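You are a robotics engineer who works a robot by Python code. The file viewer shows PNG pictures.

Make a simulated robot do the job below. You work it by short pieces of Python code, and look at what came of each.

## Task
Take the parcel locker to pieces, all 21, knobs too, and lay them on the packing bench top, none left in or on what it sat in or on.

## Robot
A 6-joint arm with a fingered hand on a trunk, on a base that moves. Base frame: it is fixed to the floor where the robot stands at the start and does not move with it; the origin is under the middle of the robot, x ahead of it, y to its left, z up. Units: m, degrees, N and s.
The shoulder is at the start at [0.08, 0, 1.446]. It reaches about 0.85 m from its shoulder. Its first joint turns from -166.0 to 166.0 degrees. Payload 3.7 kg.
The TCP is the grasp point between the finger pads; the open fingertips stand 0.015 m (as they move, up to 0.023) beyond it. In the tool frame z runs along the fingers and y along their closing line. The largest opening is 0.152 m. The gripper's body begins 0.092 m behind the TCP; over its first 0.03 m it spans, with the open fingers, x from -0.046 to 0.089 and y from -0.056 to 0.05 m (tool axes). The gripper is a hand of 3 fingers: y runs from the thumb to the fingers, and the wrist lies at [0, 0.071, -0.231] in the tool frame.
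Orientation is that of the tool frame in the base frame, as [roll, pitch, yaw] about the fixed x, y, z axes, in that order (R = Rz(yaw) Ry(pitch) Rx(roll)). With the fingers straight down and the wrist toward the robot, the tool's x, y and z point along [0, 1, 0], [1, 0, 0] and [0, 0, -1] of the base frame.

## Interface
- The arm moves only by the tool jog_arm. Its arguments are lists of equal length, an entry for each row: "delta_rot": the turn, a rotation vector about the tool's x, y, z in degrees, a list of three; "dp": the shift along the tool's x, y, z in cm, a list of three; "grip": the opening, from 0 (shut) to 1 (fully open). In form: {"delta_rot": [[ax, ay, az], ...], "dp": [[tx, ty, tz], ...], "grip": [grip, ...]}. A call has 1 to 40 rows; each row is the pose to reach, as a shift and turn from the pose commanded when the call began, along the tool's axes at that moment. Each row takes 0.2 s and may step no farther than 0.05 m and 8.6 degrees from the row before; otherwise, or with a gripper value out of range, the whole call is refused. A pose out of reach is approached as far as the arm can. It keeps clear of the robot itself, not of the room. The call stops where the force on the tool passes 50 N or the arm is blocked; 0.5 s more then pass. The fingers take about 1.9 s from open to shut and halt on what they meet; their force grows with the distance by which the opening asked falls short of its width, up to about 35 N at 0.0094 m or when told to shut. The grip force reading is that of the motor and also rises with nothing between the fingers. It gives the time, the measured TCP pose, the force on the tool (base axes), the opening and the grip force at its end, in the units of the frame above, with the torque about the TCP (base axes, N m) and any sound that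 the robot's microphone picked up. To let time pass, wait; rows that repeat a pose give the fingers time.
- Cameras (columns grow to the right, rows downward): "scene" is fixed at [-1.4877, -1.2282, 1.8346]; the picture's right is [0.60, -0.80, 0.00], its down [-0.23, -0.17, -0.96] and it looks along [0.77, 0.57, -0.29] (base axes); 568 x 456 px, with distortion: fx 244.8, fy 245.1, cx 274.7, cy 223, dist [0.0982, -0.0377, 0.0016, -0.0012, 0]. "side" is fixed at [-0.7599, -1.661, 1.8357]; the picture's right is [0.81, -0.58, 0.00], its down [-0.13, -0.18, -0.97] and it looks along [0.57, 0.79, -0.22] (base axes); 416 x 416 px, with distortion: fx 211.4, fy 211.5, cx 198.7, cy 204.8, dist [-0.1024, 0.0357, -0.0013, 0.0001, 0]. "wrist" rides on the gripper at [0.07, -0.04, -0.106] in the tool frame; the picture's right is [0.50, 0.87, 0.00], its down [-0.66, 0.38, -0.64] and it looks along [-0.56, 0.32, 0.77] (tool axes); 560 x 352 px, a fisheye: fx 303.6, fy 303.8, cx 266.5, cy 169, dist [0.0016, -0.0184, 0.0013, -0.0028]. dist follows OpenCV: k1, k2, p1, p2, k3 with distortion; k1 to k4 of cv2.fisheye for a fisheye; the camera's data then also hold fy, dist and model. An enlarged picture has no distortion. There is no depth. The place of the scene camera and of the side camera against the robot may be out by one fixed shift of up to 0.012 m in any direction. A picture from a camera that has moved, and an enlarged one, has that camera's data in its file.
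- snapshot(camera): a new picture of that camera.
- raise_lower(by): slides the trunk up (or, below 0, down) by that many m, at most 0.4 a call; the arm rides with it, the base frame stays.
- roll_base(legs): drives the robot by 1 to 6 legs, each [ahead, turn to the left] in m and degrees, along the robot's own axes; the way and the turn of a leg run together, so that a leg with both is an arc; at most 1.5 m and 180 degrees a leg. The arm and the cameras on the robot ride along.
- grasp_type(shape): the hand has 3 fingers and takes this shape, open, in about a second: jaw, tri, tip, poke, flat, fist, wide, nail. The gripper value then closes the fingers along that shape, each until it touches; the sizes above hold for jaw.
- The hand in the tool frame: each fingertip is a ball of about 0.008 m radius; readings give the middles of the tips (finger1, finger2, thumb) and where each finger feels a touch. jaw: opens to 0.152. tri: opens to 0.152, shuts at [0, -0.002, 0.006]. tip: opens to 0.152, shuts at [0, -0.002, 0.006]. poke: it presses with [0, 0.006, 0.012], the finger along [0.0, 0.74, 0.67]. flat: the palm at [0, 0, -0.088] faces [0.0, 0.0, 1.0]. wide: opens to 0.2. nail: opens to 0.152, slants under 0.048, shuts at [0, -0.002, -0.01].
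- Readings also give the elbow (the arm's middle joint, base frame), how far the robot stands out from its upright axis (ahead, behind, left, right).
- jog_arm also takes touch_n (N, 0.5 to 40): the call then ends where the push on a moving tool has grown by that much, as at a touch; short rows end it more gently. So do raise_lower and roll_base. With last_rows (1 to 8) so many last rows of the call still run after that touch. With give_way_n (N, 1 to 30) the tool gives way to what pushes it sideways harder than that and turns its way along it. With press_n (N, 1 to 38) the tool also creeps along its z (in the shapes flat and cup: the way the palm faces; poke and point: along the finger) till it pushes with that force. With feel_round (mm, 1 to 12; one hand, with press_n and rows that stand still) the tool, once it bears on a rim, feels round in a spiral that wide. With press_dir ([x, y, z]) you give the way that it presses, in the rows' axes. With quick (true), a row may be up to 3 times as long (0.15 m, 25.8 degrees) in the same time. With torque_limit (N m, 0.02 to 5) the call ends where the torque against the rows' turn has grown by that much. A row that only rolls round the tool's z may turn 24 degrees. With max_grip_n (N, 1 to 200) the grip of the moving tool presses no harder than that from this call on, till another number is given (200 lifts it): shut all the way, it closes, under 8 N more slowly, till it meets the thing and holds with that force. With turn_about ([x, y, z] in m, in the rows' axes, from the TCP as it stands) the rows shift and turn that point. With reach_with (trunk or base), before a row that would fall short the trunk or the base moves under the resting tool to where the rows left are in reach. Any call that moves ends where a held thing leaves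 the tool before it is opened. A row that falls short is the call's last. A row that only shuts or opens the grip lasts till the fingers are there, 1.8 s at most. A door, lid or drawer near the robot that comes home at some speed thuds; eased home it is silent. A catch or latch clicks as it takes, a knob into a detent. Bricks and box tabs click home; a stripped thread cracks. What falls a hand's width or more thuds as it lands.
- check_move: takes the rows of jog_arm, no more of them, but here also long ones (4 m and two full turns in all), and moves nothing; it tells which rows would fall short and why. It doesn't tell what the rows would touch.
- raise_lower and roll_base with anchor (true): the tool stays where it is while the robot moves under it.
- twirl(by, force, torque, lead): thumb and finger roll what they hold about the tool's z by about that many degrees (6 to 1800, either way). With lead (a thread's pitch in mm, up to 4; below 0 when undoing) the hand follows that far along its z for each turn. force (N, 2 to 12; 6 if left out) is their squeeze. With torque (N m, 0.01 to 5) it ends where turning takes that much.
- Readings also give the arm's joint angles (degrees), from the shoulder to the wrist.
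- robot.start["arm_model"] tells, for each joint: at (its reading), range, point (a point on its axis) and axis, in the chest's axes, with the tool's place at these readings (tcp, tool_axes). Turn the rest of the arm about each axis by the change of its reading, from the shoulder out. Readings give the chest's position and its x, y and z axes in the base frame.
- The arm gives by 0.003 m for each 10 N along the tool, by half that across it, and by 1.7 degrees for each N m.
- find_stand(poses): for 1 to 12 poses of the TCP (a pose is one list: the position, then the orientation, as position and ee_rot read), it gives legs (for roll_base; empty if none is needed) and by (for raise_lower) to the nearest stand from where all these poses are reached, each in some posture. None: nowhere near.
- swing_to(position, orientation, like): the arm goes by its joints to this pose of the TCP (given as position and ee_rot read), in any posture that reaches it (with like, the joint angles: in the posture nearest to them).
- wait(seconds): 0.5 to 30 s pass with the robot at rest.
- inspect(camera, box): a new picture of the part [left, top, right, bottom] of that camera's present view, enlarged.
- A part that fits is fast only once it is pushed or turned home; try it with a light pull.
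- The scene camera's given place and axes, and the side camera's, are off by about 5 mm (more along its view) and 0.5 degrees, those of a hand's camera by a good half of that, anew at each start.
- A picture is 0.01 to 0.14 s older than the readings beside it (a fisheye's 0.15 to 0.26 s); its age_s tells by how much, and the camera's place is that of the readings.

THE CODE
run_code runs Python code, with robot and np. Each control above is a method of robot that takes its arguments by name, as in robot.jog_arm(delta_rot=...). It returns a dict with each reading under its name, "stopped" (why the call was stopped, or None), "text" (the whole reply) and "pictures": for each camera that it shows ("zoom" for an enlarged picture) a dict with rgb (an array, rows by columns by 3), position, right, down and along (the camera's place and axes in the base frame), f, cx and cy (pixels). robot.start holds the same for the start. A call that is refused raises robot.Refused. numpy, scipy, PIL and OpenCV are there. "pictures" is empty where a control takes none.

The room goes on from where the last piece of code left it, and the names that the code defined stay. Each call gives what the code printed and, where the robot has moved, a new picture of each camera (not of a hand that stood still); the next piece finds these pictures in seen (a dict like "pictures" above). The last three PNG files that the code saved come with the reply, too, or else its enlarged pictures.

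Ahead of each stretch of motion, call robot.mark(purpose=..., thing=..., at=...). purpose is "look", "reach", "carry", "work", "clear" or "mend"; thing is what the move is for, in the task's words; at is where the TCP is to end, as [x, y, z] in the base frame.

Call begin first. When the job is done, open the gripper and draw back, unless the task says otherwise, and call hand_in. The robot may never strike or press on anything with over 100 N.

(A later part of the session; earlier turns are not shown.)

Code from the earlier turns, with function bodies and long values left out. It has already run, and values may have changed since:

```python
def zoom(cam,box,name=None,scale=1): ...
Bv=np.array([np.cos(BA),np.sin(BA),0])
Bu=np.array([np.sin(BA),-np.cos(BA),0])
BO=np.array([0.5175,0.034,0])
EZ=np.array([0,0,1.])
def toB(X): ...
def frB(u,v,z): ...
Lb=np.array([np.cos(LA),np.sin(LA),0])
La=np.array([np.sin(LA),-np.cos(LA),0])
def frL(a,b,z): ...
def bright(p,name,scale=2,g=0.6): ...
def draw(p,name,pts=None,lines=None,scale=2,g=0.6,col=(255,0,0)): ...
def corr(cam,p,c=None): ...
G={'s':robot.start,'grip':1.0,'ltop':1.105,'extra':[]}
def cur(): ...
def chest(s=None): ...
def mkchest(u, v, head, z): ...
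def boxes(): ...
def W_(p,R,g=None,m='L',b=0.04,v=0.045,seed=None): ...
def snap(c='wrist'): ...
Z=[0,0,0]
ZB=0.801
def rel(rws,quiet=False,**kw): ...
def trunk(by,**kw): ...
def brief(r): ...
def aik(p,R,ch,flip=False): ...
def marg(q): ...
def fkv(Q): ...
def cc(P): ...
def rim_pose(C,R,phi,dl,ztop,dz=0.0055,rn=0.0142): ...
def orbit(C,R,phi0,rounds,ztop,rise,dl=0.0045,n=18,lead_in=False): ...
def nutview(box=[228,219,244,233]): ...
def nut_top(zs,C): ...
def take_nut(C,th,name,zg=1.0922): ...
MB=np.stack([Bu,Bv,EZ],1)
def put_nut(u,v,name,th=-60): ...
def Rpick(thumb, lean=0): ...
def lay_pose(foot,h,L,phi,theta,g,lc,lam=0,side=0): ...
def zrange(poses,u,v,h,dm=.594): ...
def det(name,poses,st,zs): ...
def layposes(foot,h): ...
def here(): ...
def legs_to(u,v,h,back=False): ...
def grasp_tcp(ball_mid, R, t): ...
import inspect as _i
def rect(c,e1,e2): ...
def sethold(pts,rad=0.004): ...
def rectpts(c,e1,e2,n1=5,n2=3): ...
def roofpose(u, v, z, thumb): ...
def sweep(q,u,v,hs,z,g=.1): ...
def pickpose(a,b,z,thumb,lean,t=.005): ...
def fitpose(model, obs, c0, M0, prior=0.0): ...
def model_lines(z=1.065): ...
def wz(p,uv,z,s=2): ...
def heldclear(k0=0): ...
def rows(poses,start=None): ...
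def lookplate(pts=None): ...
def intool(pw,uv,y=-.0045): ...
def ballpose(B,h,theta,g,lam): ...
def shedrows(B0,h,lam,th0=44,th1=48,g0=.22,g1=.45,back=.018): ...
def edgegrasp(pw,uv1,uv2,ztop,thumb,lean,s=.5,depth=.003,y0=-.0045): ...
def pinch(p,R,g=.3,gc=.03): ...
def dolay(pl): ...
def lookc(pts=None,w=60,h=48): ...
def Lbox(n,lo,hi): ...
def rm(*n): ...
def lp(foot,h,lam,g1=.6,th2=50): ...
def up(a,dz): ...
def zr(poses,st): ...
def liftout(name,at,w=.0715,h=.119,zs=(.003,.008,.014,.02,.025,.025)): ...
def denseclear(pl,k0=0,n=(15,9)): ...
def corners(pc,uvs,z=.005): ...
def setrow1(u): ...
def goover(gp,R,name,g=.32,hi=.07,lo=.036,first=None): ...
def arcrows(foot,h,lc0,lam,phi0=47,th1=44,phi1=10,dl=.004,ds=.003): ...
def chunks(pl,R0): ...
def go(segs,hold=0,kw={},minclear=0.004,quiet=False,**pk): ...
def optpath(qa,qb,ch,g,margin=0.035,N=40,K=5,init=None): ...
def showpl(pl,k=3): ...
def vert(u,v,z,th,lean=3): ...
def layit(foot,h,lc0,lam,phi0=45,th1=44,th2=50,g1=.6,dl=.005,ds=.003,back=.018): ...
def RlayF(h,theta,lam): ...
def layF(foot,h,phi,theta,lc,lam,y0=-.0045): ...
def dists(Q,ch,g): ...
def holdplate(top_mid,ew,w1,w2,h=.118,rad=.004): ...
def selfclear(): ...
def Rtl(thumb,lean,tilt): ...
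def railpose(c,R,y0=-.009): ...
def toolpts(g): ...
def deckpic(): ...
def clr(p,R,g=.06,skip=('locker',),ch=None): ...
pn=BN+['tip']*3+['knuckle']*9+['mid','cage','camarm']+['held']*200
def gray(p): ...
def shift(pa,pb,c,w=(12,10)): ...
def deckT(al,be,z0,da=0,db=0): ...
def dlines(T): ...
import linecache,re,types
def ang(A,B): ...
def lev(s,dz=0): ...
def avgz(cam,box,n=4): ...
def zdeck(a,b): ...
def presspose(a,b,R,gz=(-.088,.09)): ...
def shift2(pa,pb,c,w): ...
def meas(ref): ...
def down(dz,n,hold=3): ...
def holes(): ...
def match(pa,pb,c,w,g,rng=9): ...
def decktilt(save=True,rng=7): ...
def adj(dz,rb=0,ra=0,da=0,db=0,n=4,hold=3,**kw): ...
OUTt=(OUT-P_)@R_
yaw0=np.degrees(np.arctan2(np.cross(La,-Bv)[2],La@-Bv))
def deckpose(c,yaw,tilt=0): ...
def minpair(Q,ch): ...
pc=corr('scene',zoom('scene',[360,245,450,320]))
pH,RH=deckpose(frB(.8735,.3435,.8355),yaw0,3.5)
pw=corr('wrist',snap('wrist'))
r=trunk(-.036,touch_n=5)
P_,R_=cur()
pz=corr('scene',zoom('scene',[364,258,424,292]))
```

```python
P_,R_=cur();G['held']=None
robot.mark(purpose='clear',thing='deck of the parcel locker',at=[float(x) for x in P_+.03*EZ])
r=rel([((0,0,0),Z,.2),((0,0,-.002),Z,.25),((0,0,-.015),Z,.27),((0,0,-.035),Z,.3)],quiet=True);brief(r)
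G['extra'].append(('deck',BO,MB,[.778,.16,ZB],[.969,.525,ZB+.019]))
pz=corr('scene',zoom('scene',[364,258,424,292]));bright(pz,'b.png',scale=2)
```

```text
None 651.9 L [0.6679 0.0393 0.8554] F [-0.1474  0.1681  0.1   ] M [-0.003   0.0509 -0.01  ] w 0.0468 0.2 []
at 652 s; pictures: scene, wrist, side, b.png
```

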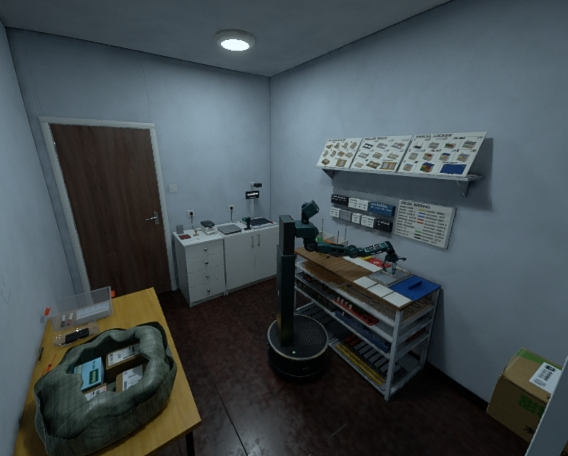

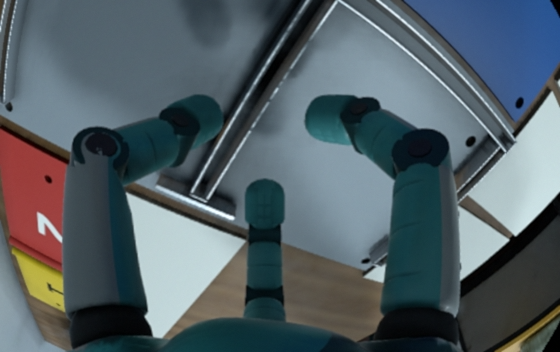

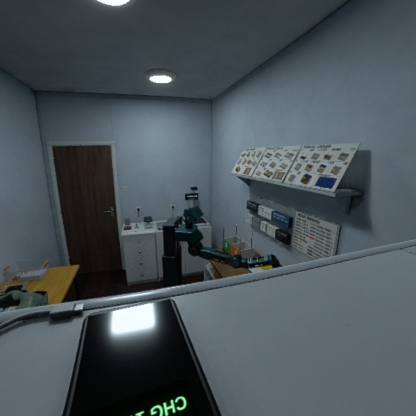

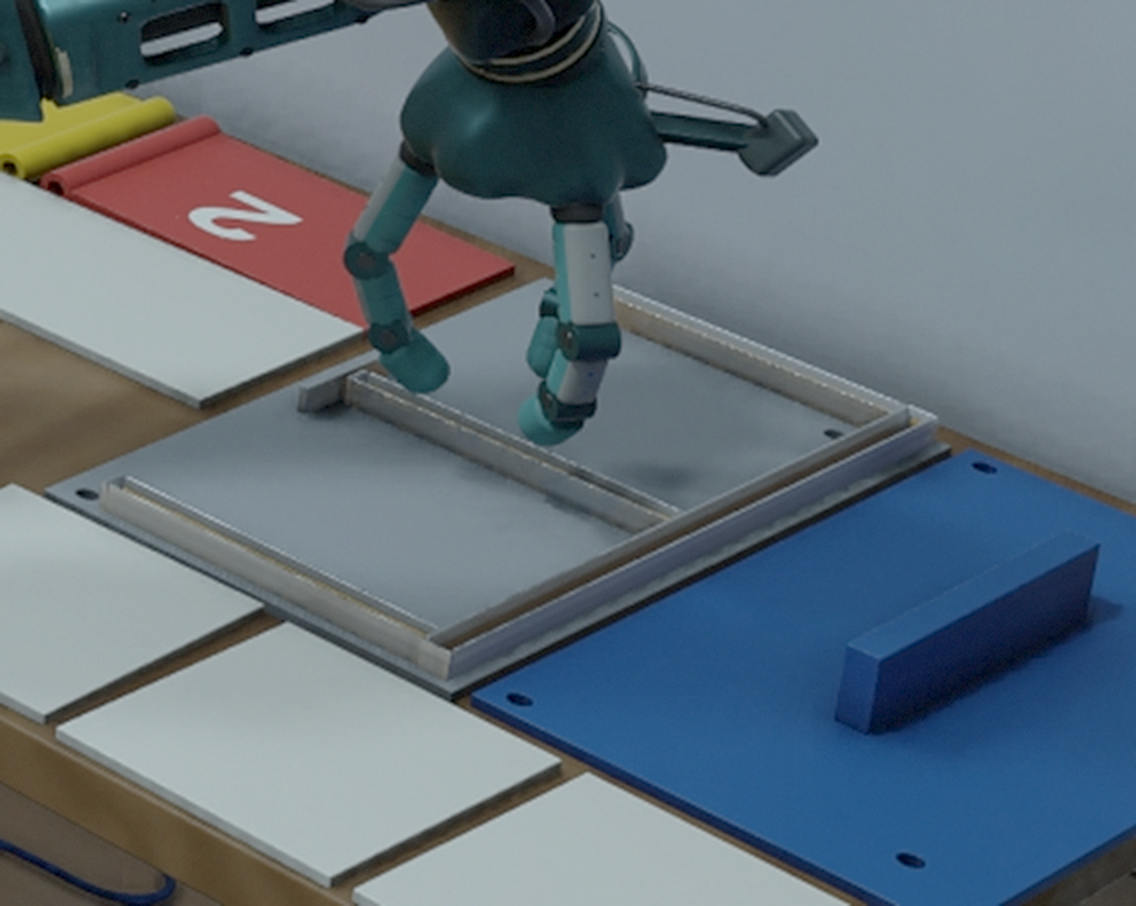

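```python
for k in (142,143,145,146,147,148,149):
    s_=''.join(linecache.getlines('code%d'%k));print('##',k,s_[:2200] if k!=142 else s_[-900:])
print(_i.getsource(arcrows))
pc=corr('scene',zoom('scene',[305,222,360,266]))
draw(pc,'b.png',lines=[[frL(-.173,0,.9375),frL(-.006,-.002,.9375)],[frL(0,-.002,.9375),frL(.167,0,.9375)]]+[[frL(a,.0135,.939),frL(a,.157,.939)] for a in (-.171,-.003,.165)])
```

```text
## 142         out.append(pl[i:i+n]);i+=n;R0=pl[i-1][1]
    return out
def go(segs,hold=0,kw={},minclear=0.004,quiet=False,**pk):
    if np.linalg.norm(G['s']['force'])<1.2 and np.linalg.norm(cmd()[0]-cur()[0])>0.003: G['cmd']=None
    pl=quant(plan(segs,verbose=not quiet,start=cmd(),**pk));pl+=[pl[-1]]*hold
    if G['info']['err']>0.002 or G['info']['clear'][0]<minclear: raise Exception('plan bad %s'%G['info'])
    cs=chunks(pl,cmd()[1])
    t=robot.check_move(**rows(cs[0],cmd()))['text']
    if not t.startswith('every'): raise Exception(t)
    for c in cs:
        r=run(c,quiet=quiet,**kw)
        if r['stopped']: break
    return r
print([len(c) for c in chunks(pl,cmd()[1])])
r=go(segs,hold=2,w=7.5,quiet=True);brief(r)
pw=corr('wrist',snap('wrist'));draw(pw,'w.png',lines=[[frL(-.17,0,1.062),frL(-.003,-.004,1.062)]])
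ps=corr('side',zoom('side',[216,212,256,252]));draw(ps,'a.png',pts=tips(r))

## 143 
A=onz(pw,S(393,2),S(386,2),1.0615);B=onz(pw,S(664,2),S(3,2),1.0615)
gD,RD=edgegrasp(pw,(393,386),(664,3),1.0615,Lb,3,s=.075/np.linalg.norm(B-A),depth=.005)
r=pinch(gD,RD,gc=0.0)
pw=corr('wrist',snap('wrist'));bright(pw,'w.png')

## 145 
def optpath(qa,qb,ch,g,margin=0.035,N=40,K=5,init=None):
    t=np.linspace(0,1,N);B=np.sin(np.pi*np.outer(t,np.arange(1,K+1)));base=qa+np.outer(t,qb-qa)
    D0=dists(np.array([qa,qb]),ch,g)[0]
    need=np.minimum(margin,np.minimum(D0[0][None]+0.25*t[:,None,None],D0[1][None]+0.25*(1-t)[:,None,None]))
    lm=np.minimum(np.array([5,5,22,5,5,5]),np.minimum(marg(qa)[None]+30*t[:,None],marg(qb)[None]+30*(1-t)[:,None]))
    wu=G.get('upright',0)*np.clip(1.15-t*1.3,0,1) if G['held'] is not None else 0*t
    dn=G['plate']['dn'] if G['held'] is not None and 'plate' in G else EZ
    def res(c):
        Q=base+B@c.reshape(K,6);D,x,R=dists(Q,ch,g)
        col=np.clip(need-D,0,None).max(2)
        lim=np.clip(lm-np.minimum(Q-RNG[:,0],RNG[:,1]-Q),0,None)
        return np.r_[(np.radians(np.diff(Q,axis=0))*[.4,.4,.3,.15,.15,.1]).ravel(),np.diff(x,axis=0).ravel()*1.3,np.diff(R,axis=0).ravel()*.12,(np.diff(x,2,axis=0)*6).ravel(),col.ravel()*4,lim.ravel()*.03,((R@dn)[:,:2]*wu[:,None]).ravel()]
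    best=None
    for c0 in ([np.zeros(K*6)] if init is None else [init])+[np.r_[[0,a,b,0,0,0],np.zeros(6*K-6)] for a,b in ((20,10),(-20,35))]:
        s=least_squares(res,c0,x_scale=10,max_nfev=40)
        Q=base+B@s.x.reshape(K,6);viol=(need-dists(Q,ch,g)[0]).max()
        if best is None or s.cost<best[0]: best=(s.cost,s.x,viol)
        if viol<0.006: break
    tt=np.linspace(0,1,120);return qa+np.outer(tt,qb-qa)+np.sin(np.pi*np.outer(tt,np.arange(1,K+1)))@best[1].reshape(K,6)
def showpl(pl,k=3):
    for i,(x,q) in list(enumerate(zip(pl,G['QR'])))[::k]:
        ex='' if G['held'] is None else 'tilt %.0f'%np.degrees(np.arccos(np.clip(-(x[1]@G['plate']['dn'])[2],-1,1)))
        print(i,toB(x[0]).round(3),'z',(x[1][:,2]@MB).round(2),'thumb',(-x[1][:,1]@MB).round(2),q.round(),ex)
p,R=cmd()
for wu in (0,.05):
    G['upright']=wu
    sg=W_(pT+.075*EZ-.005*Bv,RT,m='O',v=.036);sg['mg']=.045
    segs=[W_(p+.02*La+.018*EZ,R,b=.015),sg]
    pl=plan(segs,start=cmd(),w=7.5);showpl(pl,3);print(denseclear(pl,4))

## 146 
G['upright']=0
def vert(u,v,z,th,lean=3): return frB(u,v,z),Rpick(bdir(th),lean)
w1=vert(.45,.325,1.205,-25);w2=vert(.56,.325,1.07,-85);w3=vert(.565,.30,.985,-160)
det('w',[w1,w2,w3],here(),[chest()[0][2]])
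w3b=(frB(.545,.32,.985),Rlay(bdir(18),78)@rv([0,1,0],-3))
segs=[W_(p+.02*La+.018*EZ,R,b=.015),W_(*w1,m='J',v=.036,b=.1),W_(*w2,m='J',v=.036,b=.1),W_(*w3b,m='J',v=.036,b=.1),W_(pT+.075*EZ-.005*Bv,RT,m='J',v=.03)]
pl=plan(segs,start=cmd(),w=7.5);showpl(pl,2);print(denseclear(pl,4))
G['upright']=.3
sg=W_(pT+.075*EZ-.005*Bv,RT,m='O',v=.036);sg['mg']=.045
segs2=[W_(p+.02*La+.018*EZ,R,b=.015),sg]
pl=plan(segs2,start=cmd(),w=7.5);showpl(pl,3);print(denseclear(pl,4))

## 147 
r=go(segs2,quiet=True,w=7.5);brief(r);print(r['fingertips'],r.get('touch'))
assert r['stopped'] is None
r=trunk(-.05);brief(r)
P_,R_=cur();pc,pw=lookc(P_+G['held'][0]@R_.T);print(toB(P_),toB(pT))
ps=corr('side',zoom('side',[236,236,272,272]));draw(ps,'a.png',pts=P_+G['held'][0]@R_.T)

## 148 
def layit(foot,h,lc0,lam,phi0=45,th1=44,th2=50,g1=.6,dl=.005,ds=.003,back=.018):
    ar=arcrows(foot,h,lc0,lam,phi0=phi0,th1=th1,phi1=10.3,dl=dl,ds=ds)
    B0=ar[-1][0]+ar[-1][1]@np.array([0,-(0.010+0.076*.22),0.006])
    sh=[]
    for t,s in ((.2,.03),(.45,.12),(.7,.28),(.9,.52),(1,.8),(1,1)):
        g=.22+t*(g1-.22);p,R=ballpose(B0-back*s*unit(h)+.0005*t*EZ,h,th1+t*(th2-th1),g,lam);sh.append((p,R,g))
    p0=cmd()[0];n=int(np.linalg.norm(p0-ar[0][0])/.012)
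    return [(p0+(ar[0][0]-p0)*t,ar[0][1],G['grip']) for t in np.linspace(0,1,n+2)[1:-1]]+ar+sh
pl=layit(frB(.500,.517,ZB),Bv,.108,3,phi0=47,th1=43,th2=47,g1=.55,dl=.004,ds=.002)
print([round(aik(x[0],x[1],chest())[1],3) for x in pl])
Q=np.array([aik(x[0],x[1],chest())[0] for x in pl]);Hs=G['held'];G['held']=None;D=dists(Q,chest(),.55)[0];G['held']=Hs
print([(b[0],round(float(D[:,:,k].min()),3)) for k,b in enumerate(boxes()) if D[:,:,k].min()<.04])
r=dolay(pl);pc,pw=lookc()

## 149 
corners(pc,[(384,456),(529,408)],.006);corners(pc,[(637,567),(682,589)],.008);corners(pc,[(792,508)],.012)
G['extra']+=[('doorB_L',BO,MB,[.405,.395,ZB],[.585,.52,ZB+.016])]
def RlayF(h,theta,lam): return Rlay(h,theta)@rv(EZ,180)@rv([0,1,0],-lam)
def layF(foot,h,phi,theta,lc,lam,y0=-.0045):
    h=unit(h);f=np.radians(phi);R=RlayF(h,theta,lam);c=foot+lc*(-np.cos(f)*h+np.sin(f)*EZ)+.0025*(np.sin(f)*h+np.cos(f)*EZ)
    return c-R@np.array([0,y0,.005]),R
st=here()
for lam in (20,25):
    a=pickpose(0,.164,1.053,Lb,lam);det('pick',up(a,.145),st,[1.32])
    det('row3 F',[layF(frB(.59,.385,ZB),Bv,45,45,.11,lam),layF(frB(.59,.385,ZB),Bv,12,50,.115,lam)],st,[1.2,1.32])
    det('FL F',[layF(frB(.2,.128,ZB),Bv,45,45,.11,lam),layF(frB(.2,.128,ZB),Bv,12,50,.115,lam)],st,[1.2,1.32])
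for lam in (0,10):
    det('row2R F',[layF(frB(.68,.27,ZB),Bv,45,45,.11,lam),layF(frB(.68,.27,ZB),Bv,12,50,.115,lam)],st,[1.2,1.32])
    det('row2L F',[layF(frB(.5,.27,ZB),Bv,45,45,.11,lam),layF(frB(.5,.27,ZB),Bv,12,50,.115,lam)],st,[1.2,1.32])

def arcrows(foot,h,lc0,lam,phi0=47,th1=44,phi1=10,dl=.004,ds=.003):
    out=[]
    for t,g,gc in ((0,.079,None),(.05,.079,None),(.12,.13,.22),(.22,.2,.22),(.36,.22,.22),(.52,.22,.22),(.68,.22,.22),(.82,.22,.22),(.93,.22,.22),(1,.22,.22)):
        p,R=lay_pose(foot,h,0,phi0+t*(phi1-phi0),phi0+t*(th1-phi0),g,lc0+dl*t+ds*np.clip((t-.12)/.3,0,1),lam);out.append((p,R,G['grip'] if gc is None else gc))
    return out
at 652 s; pictures: b.png
```

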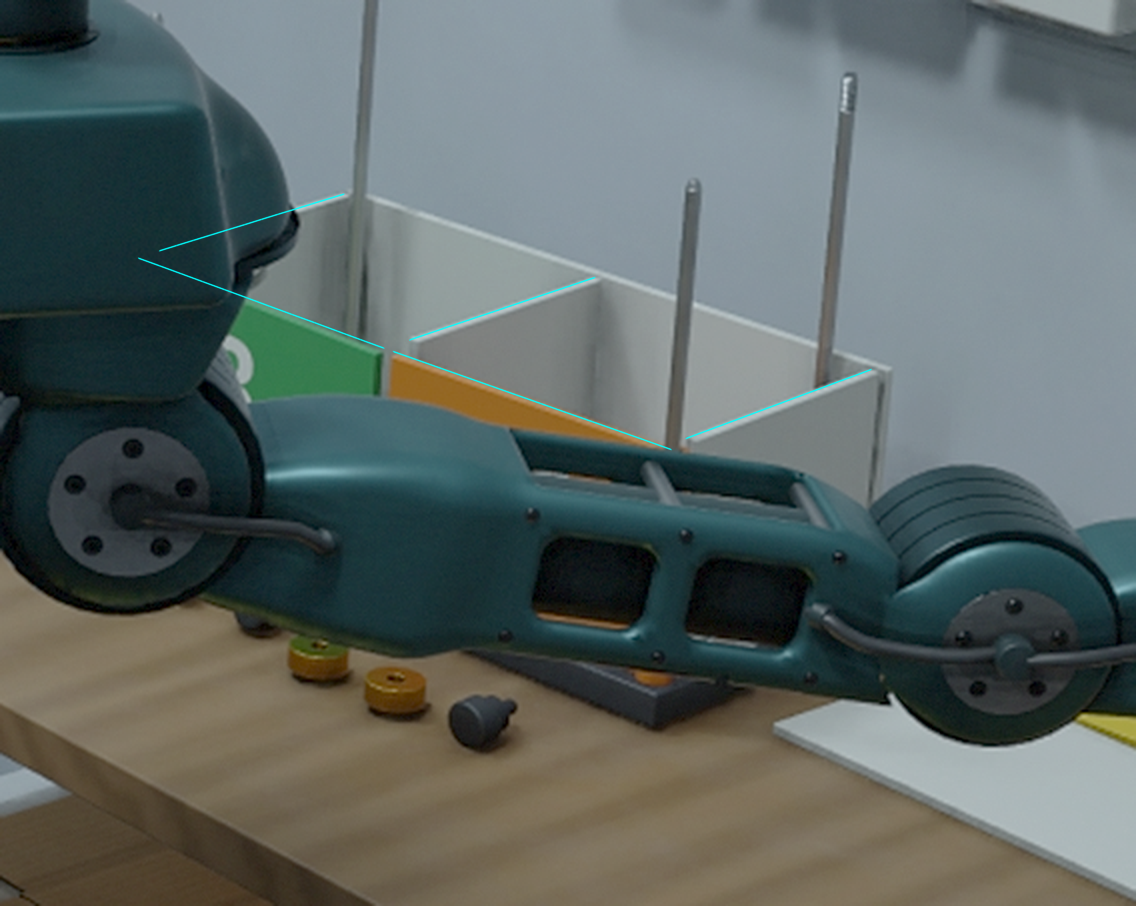

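```python
G['ltop']=.82
PARTS=[Lbox('door4',[0,-.009,.82],[.175,.008,.937]),Lbox('door3',[-.181,-.009,.82],[-.006,.008,.937]),Lbox('sideR',[.162,.0135,.82],[.168,.157,.939]),Lbox('sideM',[-.006,.0135,.82],[0,.157,.939]),Lbox('sideL',[-.174,.0135,.82],[-.168,.157,.939]),Lbox('back',[-.175,.162,.82],[.169,.168,.939])]
G['ltop']=.831
G['extra']+=PARTS;print([e[0] for e in G['extra']])
u1,v1,h1=here()
tasks={'d4 pick':[pickpose(.092,-.001,.9265,Lb,15,.006)],'d4 lay':lp(frB(.675,.275,ZB),Bv,15,g1=.55,th2=47),
'd3 pick':up(pickpose(-.098,-.001,.9265,Lb,3,.006),.265),'d3 lay':lp(frB(.498,.275,ZB),Bv,3,g1=.55,th2=47),
'sR':up(pickpose(.165,.085,.929,-La,-15),.14),'sM':up(pickpose(-.003,.085,.929,-La,-15),.14),'sL':up(pickpose(-.171,.085,.929,-La,-20),.14),
'l1':lp(frB(.765,.08,ZB),Bu,-15),'l2':lp(frB(.641,.08,ZB),Bu,-15),'l3':lp(frB(.517,.08,ZB),Bu,-20),
'b pick':up(pickpose(-.003,.165,.929,Lb,22),.14),'b lay':lp(frB(.2,.128,ZB),Bv,22),'b layF':[layF(frB(.2,.128,ZB),Bv,45,45,.11,22),layF(frB(.2,.128,ZB),Bv,12,50,.115,22)]}
for hd in (-25,0,9,20,30):
    print(hd,' | '.join('%s %s'%(k,zr(v,(u1,v1,hd))) for k,v in tasks.items()))
```

```text
['smalls', 'roof', 'sign', 'rodFR', 'rodFL', 'rodL', 'rodR', 'row1', 'row34', 'barrels', 'deck', 'door4', 'door3', 'sideR', 'sideM', 'sideL', 'back']
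-25 d4 pick    none   | d4 lay 1.36-1.46 | d3 pick 1.20-1.40 | d3 lay 1.38-1.42 | sR    none   | sM 1.08-1.38 | sL    none   | l1 1.36-1.46 | l2 1.36-1.44 | l3 1.36-1.44 | b pick    none   | b lay 1.40-1.44 | b layF 1.08-1.48
0 d4 pick    none   | d4 lay 1.36-1.46 | d3 pick 1.14-1.44 | d3 lay 1.38-1.42 | sR    none   | sM 1.04-1.42 | sL    none   | l1 1.36-1.44 | l2 1.36-1.44 | l3 1.36-1.44 | b pick 1.22-1.22 | b lay 1.42-1.44 | b layF 1.14-1.48
9 d4 pick    none   | d4 lay 1.36-1.44 | d3 pick 1.12-1.46 | d3 lay 1.38-1.40 | sR    none   | sM 1.02-1.42 | sL    none   | l1 1.36-1.44 | l2 1.36-1.42 | l3 1.34-1.42 | b pick 1.20-1.24 | b lay    none   | b layF 1.16-1.48
20 d4 pick    none   | d4 lay 1.34-1.44 | d3 pick 1.12-1.48 | d3 lay 1.38-1.38 | sR    none   | sM 1.02-1.42 | sL    none   | l1 1.36-1.42 | l2 1.36-1.42 | l3 1.34-1.42 | b pick 1.20-1.24 | b lay    none   | b layF 1.18-1.48
30 d4 pick    none   | d4 lay 1.34-1.42 | d3 pick 1.12-1.48 | d3 lay    none   | sR    none   | sM 1.04-1.42 | sL    none   | l1 1.36-1.42 | l2 1.36-1.40 | l3 1.34-1.40 | b pick 1.20-1.22 | b lay    none   | b layF 1.18-1.48
at 652 s; pictures: none, as the robot has not moved
```

```python
bn=[b[0] for b in boxes()]+['column']
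def det2(name,poses,st,zs,g=.3,skip=()):
    for z in zs:
        ch=mkchest(*st,z);o=[]
        for p,R in poses:
            q,d=aik(p,R,ch)
            if q is None: o.append('d%.3f'%d);continue
            D=dists(q[None],ch,g)[0][0].copy();bn_=[b[0] for b in boxes()]+['column']
            for s in skip: D[:,bn_.index(s)]=9
            j,k=np.unravel_index(D.argmin(),D.shape)
            o.append('d%.3f %s m%.0f %s/%s %.3f'%(d,q[[2,3,4,5]].round(0),marg(q).min(),pn[j],bn_[k],D.min()))
        print(name,z,' | '.join(o))
st=(u1,v1,9)
for lean in (5,10,15,20): det2('d4 %d'%lean,[pickpose(.092,-.001,.9265,Lb,lean,.006)],st,[1.12,1.2,1.3,1.4],skip=('door4',))
for lean in (-5,-15,-25): det2('sR %d'%lean,up(pickpose(.165,.085,.929,-La,lean),.14),st,[1.2,1.36],skip=('sideR',))
for lean in (-15,-20,-25): det2('sL %d'%lean,up(pickpose(-.171,.085,.929,-La,lean),.14),st,[1.2,1.28,1.36],skip=('sideL',))
```

```text
d4 5 1.12 d0.420 [ 107.   -7. -118. -168.] m-3 camarm/rodFR 0.010
d4 5 1.2 d0.420 [ 107.   -6. -107. -167.] m5 camarm/rodFR 0.010
d4 5 1.3 d0.440 [ 101.   -6.  -91. -165.] m7 camarm/rodFR 0.010
d4 5 1.4 d0.481 [  89.   -6.  -72. -163.] m9 camarm/rodFR 0.010
d4 10 1.12 d0.415 [ 108.   -0. -117. -164.] m-2 camarm/rodFR 0.004
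d4 10 1.2 d0.415 [ 108.   -0. -106. -164.] m8 camarm/rodFR 0.004
d4 10 1.3 d0.437 [ 102.   -0.  -90. -164.] m8 camarm/rodFR 0.004
d4 10 1.4 d0.478 [  90.   -0.  -71. -164.] m8 camarm/rodFR 0.004
d4 15 1.12 d0.411 [ 109.    6. -116. -160.] m-1 hand/rodFR -0.004
d4 15 1.2 d0.412 [ 109.    5. -105. -162.] m10 hand/rodFR -0.004
d4 15 1.3 d0.435 [ 103.    5.  -88. -163.] m9 hand/rodFR -0.004
d4 15 1.4 d0.477 [  91.    5.  -69. -165.] m7 hand/rodFR -0.004
d4 20 1.12 d0.408 [ 110.   12. -115. -157.] m0 hand/rodFR -0.017
d4 20 1.2 d0.410 [ 110.   11. -104. -159.] m11 hand/rodFR -0.017
d4 20 1.3 d0.434 [ 103.   11.  -87. -162.] m10 hand/rodFR -0.017
d4 20 1.4 d0.478 [  90.   12.  -68. -166.] m6 hand/rodFR -0.017
sR -5 1.2 d0.545 [  66.   44. -113.  108.] m2 cam/rodR -0.001 | d0.554 [  62.   49. -121.  118.] m-6 cage/rodR 0.033
sR -5 1.36 d0.578 [ 49.  40. -94.  91.] m21 cam/rodR -0.001 | d0.547 [  65.   44. -111.  106.] m4 cage/rodR 0.033
sR -15 1.2 d0.505 [  81.   44. -111.  107.] m4 hand/rodFR 0.002 | d0.513 [  79.   49. -121.  118.] m-6 knuckle/rodFR 0.033
sR -15 1.36 d0.543 [ 67.  41. -92.  89.] m23 hand/rodFR 0.002 | d0.507 [  81.   44. -109.  105.] m6 knuckle/rodFR 0.033
sR -25 1.2 d0.468 [  93.   43. -108.  103.] m7 wrist/rodFR -0.025 | d0.472 [  92.   49. -119.  116.] m-4 knuckle/rodFR 0.023
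sR -25 1.36 d0.513 [ 79.  41. -88.  85.] m27 wrist/rodFR -0.025 | d0.471 [  92.   43. -105.  101.] m10 knuckle/rodFR 0.023
sL -15 1.2 d0.597 [ 35.  27. -73. 116.] m33 hand/rodFL 0.002 | d0.603 [ 27.  26. -81. 121.] m25 knuckle/rodL 0.018
sL -15 1.28 d0.607 | d0.595 [ 36.  27. -79. 119.] m34 knuckle/rodL 0.018
sL -15 1.36 d0.629 | d0.598 [ 33.  28. -70. 115.] m31 knuckle/rodL 0.018
sL -20 1.2 d0.580 [ 48.  24. -75. 118.] m40 hand/rodFL -0.011 | d0.586 [ 44.  23. -86. 122.] m29 knuckle/rodL 0.022
sL -20 1.28 d0.593 [ 39.  26. -63. 112.] m37 hand/rodFL -0.011 | d0.579 [ 49.  23. -81. 120.] m34 knuckle/rodL 0.022
sL -20 1.36 d0.615 | d0.583 [ 46.  24. -73. 116.] m42 knuckle/rodL 0.022
sL -25 1.2 d0.565 [ 57.  21. -75. 117.] m40 wrist/rodFL -0.023 | d0.569 [ 55.  20. -87. 122.] m28 tip/rodL 0.024
sL -25 1.28 d0.579 [ 49.  23. -64. 112.] m47 wrist/rodFL -0.023 | d0.563 [ 58.  21. -82. 120.] m33 tip/rodL 0.024
sL -25 1.36 d0.603 [ 27.  29. -46. 102.] m25 wrist/rodFL -0.023 | d0.568 [ 55.  21. -73. 116.] m42 tip/rodL 0.024
at 652 s; pictures: none, as the robot has not moved
```

```python
def pickclr(p,R,st,z,skip,g=.32,lifts=(0,.03,.06,.1),dm=.597):
    ch=mkchest(*st,z);m=(9,'');mg=99;dmx=0;bn_=[b[0] for b in boxes()]+['column']
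    for dz in lifts:
        q,d=aik(p+dz*EZ,R,ch)
        if q is None or d>dm: return None
        D=dists(q[None],ch,g)[0][0].copy()
        for s in skip: D[:,bn_.index(s)]=9
        j,k=np.unravel_index(D.argmin(),D.shape);m=min(m,(round(float(D.min()),3),pn[j]+'/'+bn_[k]));mg=min(mg,marg(q).min());dmx=max(dmx,d)
    return m,round(float(mg)),round(float(dmx),3),q.round(0)[[3,4,5]]
def psearch(name,pts,thumb,leans,st,zs,skip,t=.005,top=4,**kw):
    o=[]
    for a,b,z in pts:
        for ln in leans:
            p,R=pickpose(a,b,z,thumb,ln,t);oz=[(cz,pickclr(p,R,st,cz,skip,**kw)) for cz in zs];oz=[x for x in oz if x[1] and x[1][1]>=4]
            if oz: o.append((max(x[1][0] for x in oz),round(a,3),round(b,3),ln,[x[0] for x in oz],oz[-1][1][1:]))
    o.sort(key=lambda x:-x[0][0]);print(name)
    for x in o[:top]: print('  ',x)
ZS=[1.12,1.2,1.28,1.36,1.42]
for st in [(u1,v1,9)]:
    psearch('d4 in',[(a,-.001,.9265) for a in (.092,.084)],Lb,range(-10,11,5),st,ZS,('door4',),.006)
    psearch('d4 out',[(a,-.001,.9265) for a in (.092,.084)],-Lb,range(-15,16,5),st,ZS,('door4',),.006)
    psearch('d3 in',[(a,-.001,.9265) for a in (-.098,-.09)],Lb,range(-10,16,5),st,ZS,('door3',),.006)
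    psearch('d3 out',[(a,-.001,.9265) for a in (-.098,-.09)],-Lb,range(-25,16,5),st,ZS,('door3',),.006)
    psearch('sR -a',[(.165,b,.929) for b in (.07,.085,.1)],-La,range(-25,11,5),st,ZS,('sideR','door4','door3'))
    psearch('sR +a',[(.165,b,.929) for b in (.07,.085,.1)],La,range(-15,21,5),st,ZS,('sideR','door4','door3'))
    psearch('sL -a',[(-.171,b,.929) for b in (.07,.085,.1)],-La,range(-25,11,5),st,ZS,('sideL','door4','door3'))
    psearch('back in',[(a,.165,.929) for a in (-.003,)],Lb,range(0,31,5),st,ZS,('back','sideM','sideR','sideL','door4','door3'))
```

```text
d4 in
   ((0.026, 'cam/rodFR'), 0.084, -0.001, -10, [1.42], (6, 0.513, array([ -22.,  -88., -166.])))
   ((0.021, 'cam/rodFR'), 0.092, -0.001, -10, [1.42], (5, 0.51, array([ -22.,  -88., -167.])))
   ((0.02, 'cam/rodFR'), 0.084, -0.001, -5, [1.42], (6, 0.504, array([ -17.,  -88., -166.])))
   ((0.017, 'cam/rodFR'), 0.092, -0.001, -5, [1.42], (5, 0.502, array([ -17.,  -88., -167.])))
d4 out
d3 in
   ((0.035, 'knuckle/rodFL'), -0.09, -0.001, 10, [1.2, 1.28, 1.36, 1.42], (27, 0.551, array([ -15.,  -78., -145.])))
   ((0.034, 'knuckle/door4'), -0.09, -0.001, 15, [1.2, 1.28, 1.36, 1.42], (28, 0.544, array([ -10.,  -77., -144.])))
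   ((0.032, 'knuckle/rodFL'), -0.098, -0.001, 15, [1.2, 1.28, 1.36, 1.42], (29, 0.548, array([ -11.,  -76., -143.])))
   ((0.032, 'knuckle/rodFL'), -0.09, -0.001, 5, [1.2, 1.28, 1.36, 1.42], (27, 0.56, array([ -19.,  -80., -145.])))
d3 out
sR -a
   ((0.002, 'hand/rodFR'), 0.165, 0.085, -15, [1.36, 1.42], (17, 0.568, array([ 41., -98.,  94.])))
   ((0.002, 'wrist/rodFR'), 0.165, 0.1, -20, [1.28, 1.36, 1.42], (21, 0.567, array([ 41., -94.,  91.])))
   ((0.001, 'hand/rodFR'), 0.165, 0.07, -10, [1.36, 1.42], (14, 0.57, array([  41., -101.,   97.])))
   ((0.0, 'cam/rodR'), 0.165, 0.07, -5, [1.36, 1.42], (13, 0.588, array([  41., -102.,   98.])))
sR +a
   ((0.005, 'knuckle/rodR'), 0.165, 0.085, 5, [1.36], (4, 0.592, array([ -43., -111.,  -91.])))
   ((0.005, 'camarm/rodFR'), 0.165, 0.085, 10, [1.36], (4, 0.574, array([ -45., -111.,  -91.])))
   ((0.003, 'camarm/rodFR'), 0.165, 0.1, 20, [1.36, 1.42], (16, 0.581, array([-44., -99., -80.])))
   ((0.001, 'knuckle/rodR'), 0.165, 0.1, 15, [1.36, 1.42], (14, 0.595, array([ -43., -101.,  -81.])))
sL -a
   ((0.002, 'knuckle/rodL'), -0.171, 0.1, -20, [1.2], (36, 0.593, array([ 24., -79., 119.])))
   ((-0.011, 'hand/rodFL'), -0.171, 0.085, -20, [1.12, 1.2, 1.28], (37, 0.593, array([ 24., -77., 119.])))
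   ((-0.011, 'wrist/rodFL'), -0.171, 0.1, -25, [1.12, 1.2, 1.28], (38, 0.591, array([ 22., -74., 116.])))
   ((-0.012, 'hand/rodFL'), -0.171, 0.07, -15, [1.2, 1.28], (34, 0.595, array([ 26., -80., 121.])))
back in
   ((0.017, 'cam/wallbox'), -0.003, 0.165, 15, [1.2], (13, 0.596, array([   1.,  -74., -159.])))
   ((0.016, 'cam/wallbox'), -0.003, 0.165, 20, [1.2], (13, 0.59, array([   6.,  -75., -158.])))
   ((0.016, 'cam/wallbox'), -0.003, 0.165, 25, [1.12, 1.2], (13, 0.586, array([  11.,  -75., -157.])))
   ((0.002, 'fore/rodFR'), -0.003, 0.165, 30, [1.12, 1.2], (13, 0.584, array([  16.,  -74., -156.])))
at 652 s; pictures: none, as the robot has not moved
```

```python
ZS=[1.12,1.2,1.26,1.32,1.36,1.4,1.44]
for st in [(.2,v1,0),(.28,v1,0),(.35,v1,10)]:
    print('STAND',st)
    psearch('d4 in',[(a,-.001,.9265) for a in (.088,)],Lb,range(-15,11,5),st,ZS,('door4',),.006,top=2,g=.26)
    psearch('d4 out',[(a,-.001,.9265) for a in (.088,)],-Lb,range(-15,16,5),st,ZS,('door4',),.006,top=2,g=.26)
    psearch('d3 in',[(a,-.001,.9265) for a in (-.094,)],Lb,range(-5,16,5),st,ZS,('door3',),.006,top=2,g=.26)
    psearch('sR -a',[(.165,b,.929) for b in (.07,.085)],-La,range(-20,1,5),st,ZS,('sideR','door4','door3'),top=1,g=.24,lifts=(0,.03))
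    psearch('sR +a',[(.165,b,.929) for b in (.07,.078,.085)],La,range(-10,21,5),st,ZS,('sideR','door4','door3'),top=3,g=.24,lifts=(0,.03))
    psearch('sL -a',[(-.171,b,.929) for b in (.07,.078,.085)],-La,range(-20,11,5),st,ZS,('sideL','door4','door3'),top=3,g=.24,lifts=(0,.03))
    psearch('back in',[(a,.165,.929) for a in (-.003,)],Lb,range(-15,26,5),st,ZS,('back','sideM','sideR','sideL','door4','door3'),top=2,g=.26)
```

```text
STAND (0.2, np.float64(-0.3037312886913122), 0)
d4 in
   ((0.031, 'cam/rodFR'), 0.088, -0.001, -15, [1.32, 1.36, 1.4, 1.44], (9, 0.481, array([ -4., -83., 162.])))
   ((0.024, 'cam/rodFR'), 0.088, -0.001, -10, [1.32, 1.36, 1.4, 1.44], (10, 0.482, array([  2., -85., 162.])))
d4 out
d3 in
sR -a
   ((0.002, 'hand/rodFR'), 0.165, 0.085, -15, [1.32, 1.36], (10, 0.595, array([  43., -105.,   62.])))
sR +a
   ((0.012, 'cam/rodFR'), 0.165, 0.07, -5, [1.2, 1.26, 1.32, 1.36], (24, 0.596, array([ -40.,  -91., -110.])))
   ((0.01, 'camarm/rodFR'), 0.165, 0.07, 0, [1.2, 1.26, 1.32, 1.36, 1.4], (30, 0.592, array([ -38.,  -85., -106.])))
   ((0.009, 'knuckle/rodR'), 0.165, 0.078, 0, [1.2, 1.26, 1.32, 1.36], (25, 0.584, array([ -38.,  -90., -109.])))
sL -a
   ((0.016, 'knuckle/rodL'), -0.171, 0.07, 0, [1.32, 1.36, 1.4, 1.44], (26, 0.593, array([ 40., -89.,  95.])))
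   ((0.012, 'hand/rodFL'), -0.171, 0.07, -5, [1.32, 1.36, 1.4, 1.44], (27, 0.576, array([ 39., -88.,  95.])))
   ((0.012, 'knuckle/rodL'), -0.171, 0.07, 5, [1.32, 1.36, 1.4], (20, 0.595, array([ 40., -95., 100.])))
back in
STAND (0.28, np.float64(-0.3037312886913122), 0)
d4 in
d4 out
d3 in
   ((0.037, 'knuckle/rodFL'), -0.094, -0.001, 15, [1.32, 1.36, 1.4, 1.44], (6, 0.484, array([   6.,  -83., -164.])))
   ((0.033, 'knuckle/rodFL'), -0.094, -0.001, 10, [1.32, 1.36, 1.4, 1.44], (7, 0.484, array([  -0.,  -84., -165.])))
sR -a
   ((0.002, 'hand/rodFR'), 0.165, 0.085, -15, [1.32, 1.36, 1.4], (14, 0.582, array([  43., -101.,   69.])))
sR +a
   ((0.012, 'cam/rodFR'), 0.165, 0.07, -5, [1.26, 1.32, 1.36], (17, 0.589, array([ -41.,  -98., -105.])))
   ((0.01, 'camarm/rodFR'), 0.165, 0.07, 0, [1.26, 1.32, 1.36, 1.4], (23, 0.584, array([ -40.,  -92., -101.])))
   ((0.009, 'knuckle/rodR'), 0.165, 0.078, 0, [1.26, 1.32, 1.36, 1.4], (24, 0.591, array([-40., -91., -99.])))
sL -a
   ((0.016, 'knuckle/rodL'), -0.171, 0.07, 0, [1.2, 1.26, 1.32, 1.36, 1.4], (29, 0.594, array([ 39., -86., 104.])))
   ((0.012, 'hand/rodFL'), -0.171, 0.07, -5, [1.2, 1.26, 1.32, 1.36, 1.4, 1.44], (36, 0.593, array([ 38., -79.,  99.])))
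   ((0.012, 'knuckle/rodL'), -0.171, 0.07, 5, [1.2, 1.26, 1.32], (18, 0.587, array([ 40., -97., 113.])))
back in
STAND (0.35, np.float64(-0.3037312886913122), 10)
d4 in
d4 out
d3 in
   ((0.037, 'knuckle/rodFL'), -0.094, -0.001, 15, [1.26, 1.32, 1.36, 1.4, 1.44], (14, 0.498, array([   0.,  -81., -158.])))
   ((0.033, 'knuckle/rodFL'), -0.094, -0.001, 10, [1.32, 1.36, 1.4, 1.44], (14, 0.501, array([  -5.,  -82., -158.])))
sR -a
   ((0.002, 'hand/rodFR'), 0.165, 0.085, -15, [1.32, 1.36, 1.4, 1.44], (22, 0.588, array([ 42., -93.,  69.])))
sR +a
   ((0.012, 'cam/rodFR'), 0.165, 0.07, -5, [1.32, 1.36], (14, 0.591, array([ -41., -101., -100.])))
   ((0.01, 'camarm/rodFR'), 0.165, 0.07, 0, [1.32, 1.36, 1.4], (19, 0.586, array([-40., -96., -96.])))
   ((0.009, 'knuckle/rodR'), 0.165, 0.078, 0, [1.32, 1.36, 1.4], (21, 0.594, array([-40., -94., -94.])))
sL -a
   ((0.016, 'knuckle/rodL'), -0.171, 0.07, 0, [1.12, 1.2, 1.26, 1.32], (25, 0.588, array([ 38., -90., 114.])))
   ((0.012, 'hand/rodFL'), -0.171, 0.07, -5, [1.12, 1.2, 1.26, 1.32, 1.36, 1.4], (34, 0.596, array([ 37., -78., 105.])))
   ((0.012, 'knuckle/rodL'), -0.171, 0.07, 5, [1.12, 1.2, 1.26], (20, 0.594, array([ 39., -95., 118.])))
back in
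   ((0.016, 'cam/wallbox'), -0.003, 0.165, 20, [1.12], (4, 0.574, array([  15.,  -91., -166.])))
   ((0.016, 'cam/wallbox'), -0.003, 0.165, 25, [1.12], (6, 0.572, array([  20.,  -90., -164.])))
at 652 s; pictures: none, as the robot has not moved
```

```python
ZS=[1.12,1.16,1.2,1.26,1.32,1.36,1.4,1.44]
st=here();print(st)
psearch('d4 in',[(a,-.001,.9265) for a in (.088,)],Lb,range(-10,6,5),st,ZS,('door4',),.006,top=4,g=.28,lifts=(0,.03,.06))
psearch('d3 in',[(a,-.001,.9265) for a in (-.096,)],Lb,range(0,16,5),st,ZS,('door3','door4'),.006,top=4,g=.28,lifts=(0,.1,.265))
psearch('sM',[(-.003,.085,.929)],-La,range(-20,1,5),st,ZS,('sideM','door3','door4'),top=5,lifts=(0,.14))
for ln in (-5,0,5): print(ln,'d4 lay',zr(lp(frB(.675,.275,ZB),Bv,ln,g1=.55,th2=47),st),'d3 lay',zr(lp(frB(.498,.275,ZB),Bv,ln+5,g1=.55,th2=47),st))
for ln in (0,-5):
    det2('d4 lift %d'%ln,[(pickpose(.088,-.001,.9265,Lb,ln,.006)[0]+dz*EZ,Rpick(Lb,ln)) for dz in (0,.1)],st,[1.22,1.28,1.32],skip=('door4',))
for st2 in [(.36,v1,0),(.38,v1,10),(.40,v1,15),(.42,v1,20)]:
    print('STAND',st2)
    psearch('sR +a',[(.165,b,.929) for b in (.07,.076)],La,range(-5,11,5),st2,ZS,('sideR','door4','door3','sideM'),top=2,g=.24,lifts=(0,.03))
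    psearch('sL -a',[(-.171,b,.929) for b in (.07,.076)],-La,range(-10,6,5),st2,ZS,('sideL','door4','door3','sideM'),top=2,g=.24,lifts=(0,.03))
    psearch('back in',[(a,.165,.929) for a in (-.003,)],Lb,range(5,26,5),st2,ZS,('back','sideM','sideR','sideL','door4','door3'),top=2,g=.26,lifts=(0,.03))
```

```text
(np.float64(0.4863543496268072), np.float64(-0.3037312886913122), np.float64(-24.76940131366529))
d4 in
   ((0.024, 'cam/rodFR'), 0.088, -0.001, -10, [1.32, 1.36, 1.4, 1.44], (15, 0.546, array([ -25.,  -76., -157.])))
   ((0.018, 'cam/rodFR'), 0.088, -0.001, -5, [1.26, 1.32, 1.36, 1.4, 1.44], (15, 0.537, array([ -20.,  -76., -157.])))
   ((0.016, 'cam/rodFR'), 0.088, -0.001, 0, [1.2, 1.26, 1.32, 1.36, 1.4, 1.44], (14, 0.529, array([ -15.,  -75., -158.])))
   ((0.013, 'camarm/rodFR'), 0.088, -0.001, 5, [1.2, 1.26, 1.32, 1.36, 1.4, 1.44], (14, 0.523, array([ -10.,  -74., -158.])))
d3 in
   ((0.035, 'knuckle/rodFL'), -0.096, -0.001, 15, [1.12, 1.16, 1.2, 1.26, 1.32, 1.36, 1.4, 1.44], (23, 0.586, array([ -13.,  -92., -144.])))
   ((0.031, 'knuckle/rodFL'), -0.096, -0.001, 10, [1.16, 1.2, 1.26, 1.32, 1.36, 1.4, 1.44], (22, 0.595, array([ -17.,  -93., -145.])))
   ((0.028, 'knuckle/rodFL'), -0.096, -0.001, 5, [1.2, 1.26, 1.32, 1.36, 1.4], (18, 0.587, array([ -21.,  -97., -148.])))
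   ((0.025, 'knuckle/rodFL'), -0.096, -0.001, 0, [1.2, 1.26, 1.32, 1.36], (16, 0.584, array([ -25.,  -99., -150.])))
sM
   ((0.042, 'tip/back'), -0.003, 0.085, -20, [1.12, 1.16, 1.2, 1.26, 1.32, 1.36, 1.4], (31, 0.586, array([ 30., -84., 110.])))
   ((0.04, 'knuckle/back'), -0.003, 0.085, -15, [1.12, 1.16, 1.2, 1.26, 1.32, 1.36], (25, 0.585, array([ 32., -90., 114.])))
   ((0.037, 'knuckle/back'), -0.003, 0.085, -10, [1.12, 1.16, 1.2, 1.26, 1.32], (21, 0.59, array([ 34., -94., 117.])))
   ((0.033, 'knuckle/back'), -0.003, 0.085, -5, [1.2, 1.26], (19, 0.595, array([ 36., -96., 119.])))
-5 d4 lay 1.38-1.42 d3 lay 1.38-1.42
0 d4 lay 1.38-1.44 d3 lay 1.38-1.44
5 d4 lay 1.38-1.46 d3 lay 1.38-1.44
d4 lift 0 1.22 d0.455 [  97.  -15. -101. -165.] m7 cam/rodFR 0.016 | d0.453 [  98.  -16. -113. -168.] m2 knuckle/rodFR 0.031
d4 lift 0 1.28 d0.466 [  94.  -15.  -92. -162.] m10 cam/rodFR 0.016 | d0.451 [  98.  -15. -106. -166.] m6 knuckle/rodFR 0.031
d4 lift 0 1.32 d0.478 [  90.  -15.  -85. -161.] m11 cam/rodFR 0.016 | d0.455 [  97.  -15. -101. -165.] m7 knuckle/rodFR 0.031
d4 lift -5 1.22 d0.463 [  95.  -20. -101. -167.] m5 cam/rodFR 0.018 | d0.462 [  95.  -22. -113. -171.] m1 knuckle/rodFR 0.034
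d4 lift -5 1.28 d0.474 [  91.  -20.  -92. -163.] m9 cam/rodFR 0.018 | d0.460 [  96.  -21. -106. -169.] m3 knuckle/rodFR 0.034
d4 lift -5 1.32 d0.486 [  88.  -20.  -86. -161.] m11 cam/rodFR 0.018 | d0.463 [  95.  -20. -101. -167.] m5 knuckle/rodFR 0.034
STAND (0.36, np.float64(-0.3037312886913122), 0)
sR +a
   ((0.012, 'cam/rodFR'), 0.165, 0.07, -5, [1.32, 1.36], (13, 0.592, array([ -41., -102.,  -98.])))
   ((0.011, 'knuckle/rodR'), 0.165, 0.076, 0, [1.32, 1.36, 1.4], (19, 0.593, array([-40., -96., -93.])))
sL -a
   ((0.016, 'knuckle/rodL'), -0.171, 0.07, 0, [1.12, 1.16, 1.2, 1.26, 1.32], (29, 0.596, array([ 37., -86., 113.])))
   ((0.014, 'knuckle/rodL'), -0.171, 0.076, -5, [1.12, 1.16, 1.2, 1.26, 1.32, 1.36], (34, 0.595, array([ 36., -80., 109.])))
back in
   ((0.036, 'wrist/rodR'), -0.003, 0.165, 20, [1.12, 1.16, 1.2], (4, 0.562, array([  13.,  -80., -167.])))
   ((0.032, 'cam/wallbox'), -0.003, 0.165, 15, [1.12, 1.16, 1.2], (4, 0.563, array([   8.,  -80., -168.])))
STAND (0.38, np.float64(-0.3037312886913122), 10)
sR +a
   ((0.012, 'cam/rodFR'), 0.165, 0.07, -5, [1.32, 1.36], (13, 0.594, array([ -41., -102.,  -97.])))
   ((0.011, 'knuckle/rodR'), 0.165, 0.076, 0, [1.32, 1.36, 1.4], (19, 0.595, array([-40., -96., -92.])))
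sL -a
   ((0.016, 'knuckle/rodL'), -0.171, 0.07, 0, [1.12, 1.16, 1.2, 1.26], (23, 0.587, array([ 37., -92., 119.])))
   ((0.014, 'knuckle/rodL'), -0.171, 0.076, -5, [1.12, 1.16, 1.2, 1.26, 1.32], (30, 0.587, array([ 35., -85., 113.])))
back in
   ((0.036, 'wrist/rodR'), -0.003, 0.165, 20, [1.12, 1.16, 1.2], (5, 0.564, array([  13.,  -79., -167.])))
   ((0.032, 'cam/wallbox'), -0.003, 0.165, 15, [1.12, 1.16, 1.2], (4, 0.565, array([   8.,  -80., -167.])))
STAND (0.4, np.float64(-0.3037312886913122), 15)
sR +a
   ((0.012, 'cam/rodFR'), 0.165, 0.07, -5, [1.32], (7, 0.586, array([ -42., -108., -101.])))
   ((0.011, 'knuckle/rodR'), 0.165, 0.076, 0, [1.32, 1.36], (13, 0.583, array([ -41., -102.,  -95.])))
sL -a
   ((0.016, 'knuckle/rodL'), -0.171, 0.07, 0, [1.12, 1.16, 1.2, 1.26], (26, 0.594, array([ 36., -89., 118.])))
   ((0.014, 'knuckle/rodL'), -0.171, 0.076, -5, [1.12, 1.16, 1.2, 1.26, 1.32], (33, 0.594, array([ 35., -82., 112.])))
back in
   ((0.036, 'wrist/rodR'), -0.003, 0.165, 20, [1.12, 1.16, 1.2], (5, 0.568, array([  12.,  -78., -166.])))
   ((0.032, 'cam/wallbox'), -0.003, 0.165, 15, [1.12, 1.16, 1.2, 1.26], (4, 0.577, array([   7.,  -71., -167.])))
STAND (0.42, np.float64(-0.3037312886913122), 20)
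sR +a
   ((0.012, 'cam/rodFR'), 0.165, 0.07, -5, [1.32], (7, 0.59, array([ -42., -108.,  -99.])))
   ((0.011, 'knuckle/rodR'), 0.165, 0.076, 0, [1.32, 1.36], (13, 0.587, array([ -41., -102.,  -94.])))
sL -a
   ((0.016, 'knuckle/rodL'), -0.171, 0.07, 0, [1.16, 1.2], (24, 0.596, array([ 36., -91., 121.])))
   ((0.014, 'knuckle/rodL'), -0.171, 0.076, -5, [1.12, 1.16, 1.2, 1.26], (28, 0.589, array([ 34., -87., 117.])))
back in
   ((0.036, 'wrist/rodR'), -0.003, 0.165, 20, [1.12, 1.16, 1.2, 1.26], (4, 0.58, array([  12.,  -69., -167.])))
   ((0.032, 'cam/wallbox'), -0.003, 0.165, 15, [1.12, 1.16, 1.2, 1.26], (5, 0.582, array([   6.,  -69., -166.])))
at 652 s; pictures: none, as the robot has not moved
```

```python
gD,RD=pickpose(.088,-.001,.9265,Lb,0,.006)
robot.mark(purpose='reach',thing='door 4 (orange) of the parcel locker',at=[float(x) for x in gD])
r=trunk(.15);brief(r)
G['held']=None
segs,pl=goover(gD,RD,'',g=.3,hi=.06,lo=.034);showpl(pl,2)
```

```text
{'stopped': None, 'time': 654.3, 'position': [0.5614, -0.8775, 1.0056], 'force': [0.5, -0.4, -0.5], 'moment': [0.0, 0.01, 0.0], 'width': 0.0473, 'finger_force': 0.0, 'joint angles': [10.7, 74.4, 0.0, 34.5, 22.0, -73.5, 144.4]} L [0.6686 0.0391 1.0056] B [0.8741 0.3315 1.0056] chest z 1.2416
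   stops so far : 1
None 654.3 L [0.6686 0.0391 1.0056] F [ 0.2603  0.585  -0.5   ] M [-0.0097 -0.0025  0.    ] w 0.0473 0.0 []
{'n': 52, 'err': 0.0, 'margin': array([111.,  50.,  34., 133.,   5.,   6.]), 'clear': (0.016, 'cam/rodFR', 51), 'free': (0.029, 'cam/rodFR', 49), 'minq5': 75, 'qend': array([ -53.,   43.,   98.,  -15., -103., -165.])}
0 [0.87  0.333 1.006] z [ 0.06  0.02 -1.  ] thumb [-0.04  1.    0.02] [ 10.  74.  36.  22. -75. 143.] 
2 [0.855 0.338 1.01 ] z [ 0.14  0.01 -0.99] thumb [-0.19  0.98 -0.02] [  8.  72.  41.  21. -80. 136.] 
4 [0.832 0.345 1.015] z [ 0.25  0.03 -0.97] thumb [-0.4   0.91 -0.08] [  4.  69.  49.  21. -86. 126.] 
6 [0.809 0.353 1.021] z [ 0.37  0.07 -0.93] thumb [-0.58  0.8  -0.17] [  1.  66.  56.  19. -92. 115.] 
8 [0.785 0.362 1.026] z [ 0.46  0.15 -0.87] thumb [-0.71  0.65 -0.27] [ -3.  64.  62.  17. -97. 105.] 
10 [0.759 0.372 1.032] z [ 0.54  0.24 -0.8 ] thumb [-0.79  0.48 -0.39] [  -7.   61.   68.   14. -102.   94.] 
12 [0.732 0.382 1.038] z [ 0.6   0.35 -0.72] thumb [-0.8   0.31 -0.52] [ -10.   58.   74.   10. -105.   82.] 
14 [0.705 0.392 1.044] z [ 0.62  0.47 -0.62] thumb [-0.75  0.14 -0.64] [ -14.   55.   79.    6. -108.   70.] 
16 [0.676 0.401 1.05 ] z [ 0.61  0.59 -0.53] thumb [-0.65 -0.01 -0.76] [ -18.   53.   83.    1. -109.   57.] 
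18 [0.647 0.409 1.058] z [ 0.56  0.7  -0.44] thumb [-0.5  -0.13 -0.85] [ -21.   50.   87.   -5. -110.   43.] 
20 [0.616 0.414 1.065] z [ 0.48  0.8  -0.36] thumb [-0.31 -0.23 -0.92] [ -24.   48.   91.   -9. -110.   30.] 
22 [0.585 0.416 1.073] z [ 0.37  0.88 -0.3 ] thumb [-0.1  -0.29 -0.95] [ -26.   46.   94.  -14. -110.   15.] 
24 [0.553 0.414 1.08 ] z [ 0.24  0.93 -0.27] thumb [ 0.12 -0.31 -0.95] [ -29.   45.   98.  -18. -110.    1.] 
26 [0.52  0.409 1.087] z [ 0.1   0.96 -0.27] thumb [ 0.33 -0.29 -0.9 ] [ -31.   44.  101.  -21. -110.  -14.] 
28 [0.486 0.4   1.094] z [-0.04  0.96 -0.29] thumb [ 0.53 -0.23 -0.82] [ -33.   44.  104.  -24. -110.  -29.] 
30 [0.452 0.389 1.1  ] z [-0.17  0.92 -0.34] thumb [ 0.69 -0.13 -0.71] [ -35.   44.  106.  -27. -110.  -44.] 
32 [0.419 0.375 1.104] z [-0.28  0.87 -0.41] thumb [ 0.82 -0.01 -0.57] [ -38.   45.  107.  -29. -110.  -58.] 
34 [0.387 0.36  1.106] z [-0.36  0.79 -0.5 ] thumb [ 0.89  0.14 -0.43] [ -40.   46.  108.  -30. -110.  -73.] 
36 [0.359 0.344 1.103] z [-0.41  0.69 -0.6 ] thumb [ 0.91  0.3  -0.29] [ -43.   48.  108.  -31. -110.  -86.] 
38 [0.336 0.327 1.097] z [-0.42  0.57 -0.7 ] thumb [ 0.88  0.46 -0.15] [ -45.   49.  107.  -31. -109. -100.] 
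40 [0.318 0.309 1.085] z [-0.4   0.45 -0.79] thumb [ 0.79  0.62 -0.05] [ -48.   50.  105.  -30. -109. -113.] 
42 [0.306 0.291 1.069] z [-0.35  0.33 -0.88] thumb [0.65 0.76 0.03] [ -49.   50.  104.  -28. -108. -125.] 
44 [0.299 0.274 1.05 ] z [-0.27  0.21 -0.94] thumb [0.47 0.88 0.06] [ -51.   50.  102.  -25. -108. -137.] 
46 [0.297 0.258 1.028] z [-0.18  0.11 -0.98] thumb [0.26 0.96 0.06] [ -52.   49.  101.  -22. -107. -148.] 
48 [0.298 0.244 1.005] z [-0.07  0.03 -1.  ] thumb [0.04 1.   0.03] [ -53.   47.   99.  -18. -107. -160.] 
50 [0.3   0.236 0.979] z [ 0. -0. -1.] thumb [-0.09  1.    0.  ] [ -53.   44.   98.  -15. -104. -166.]
at 654 s; pictures: scene, wrist, side
```

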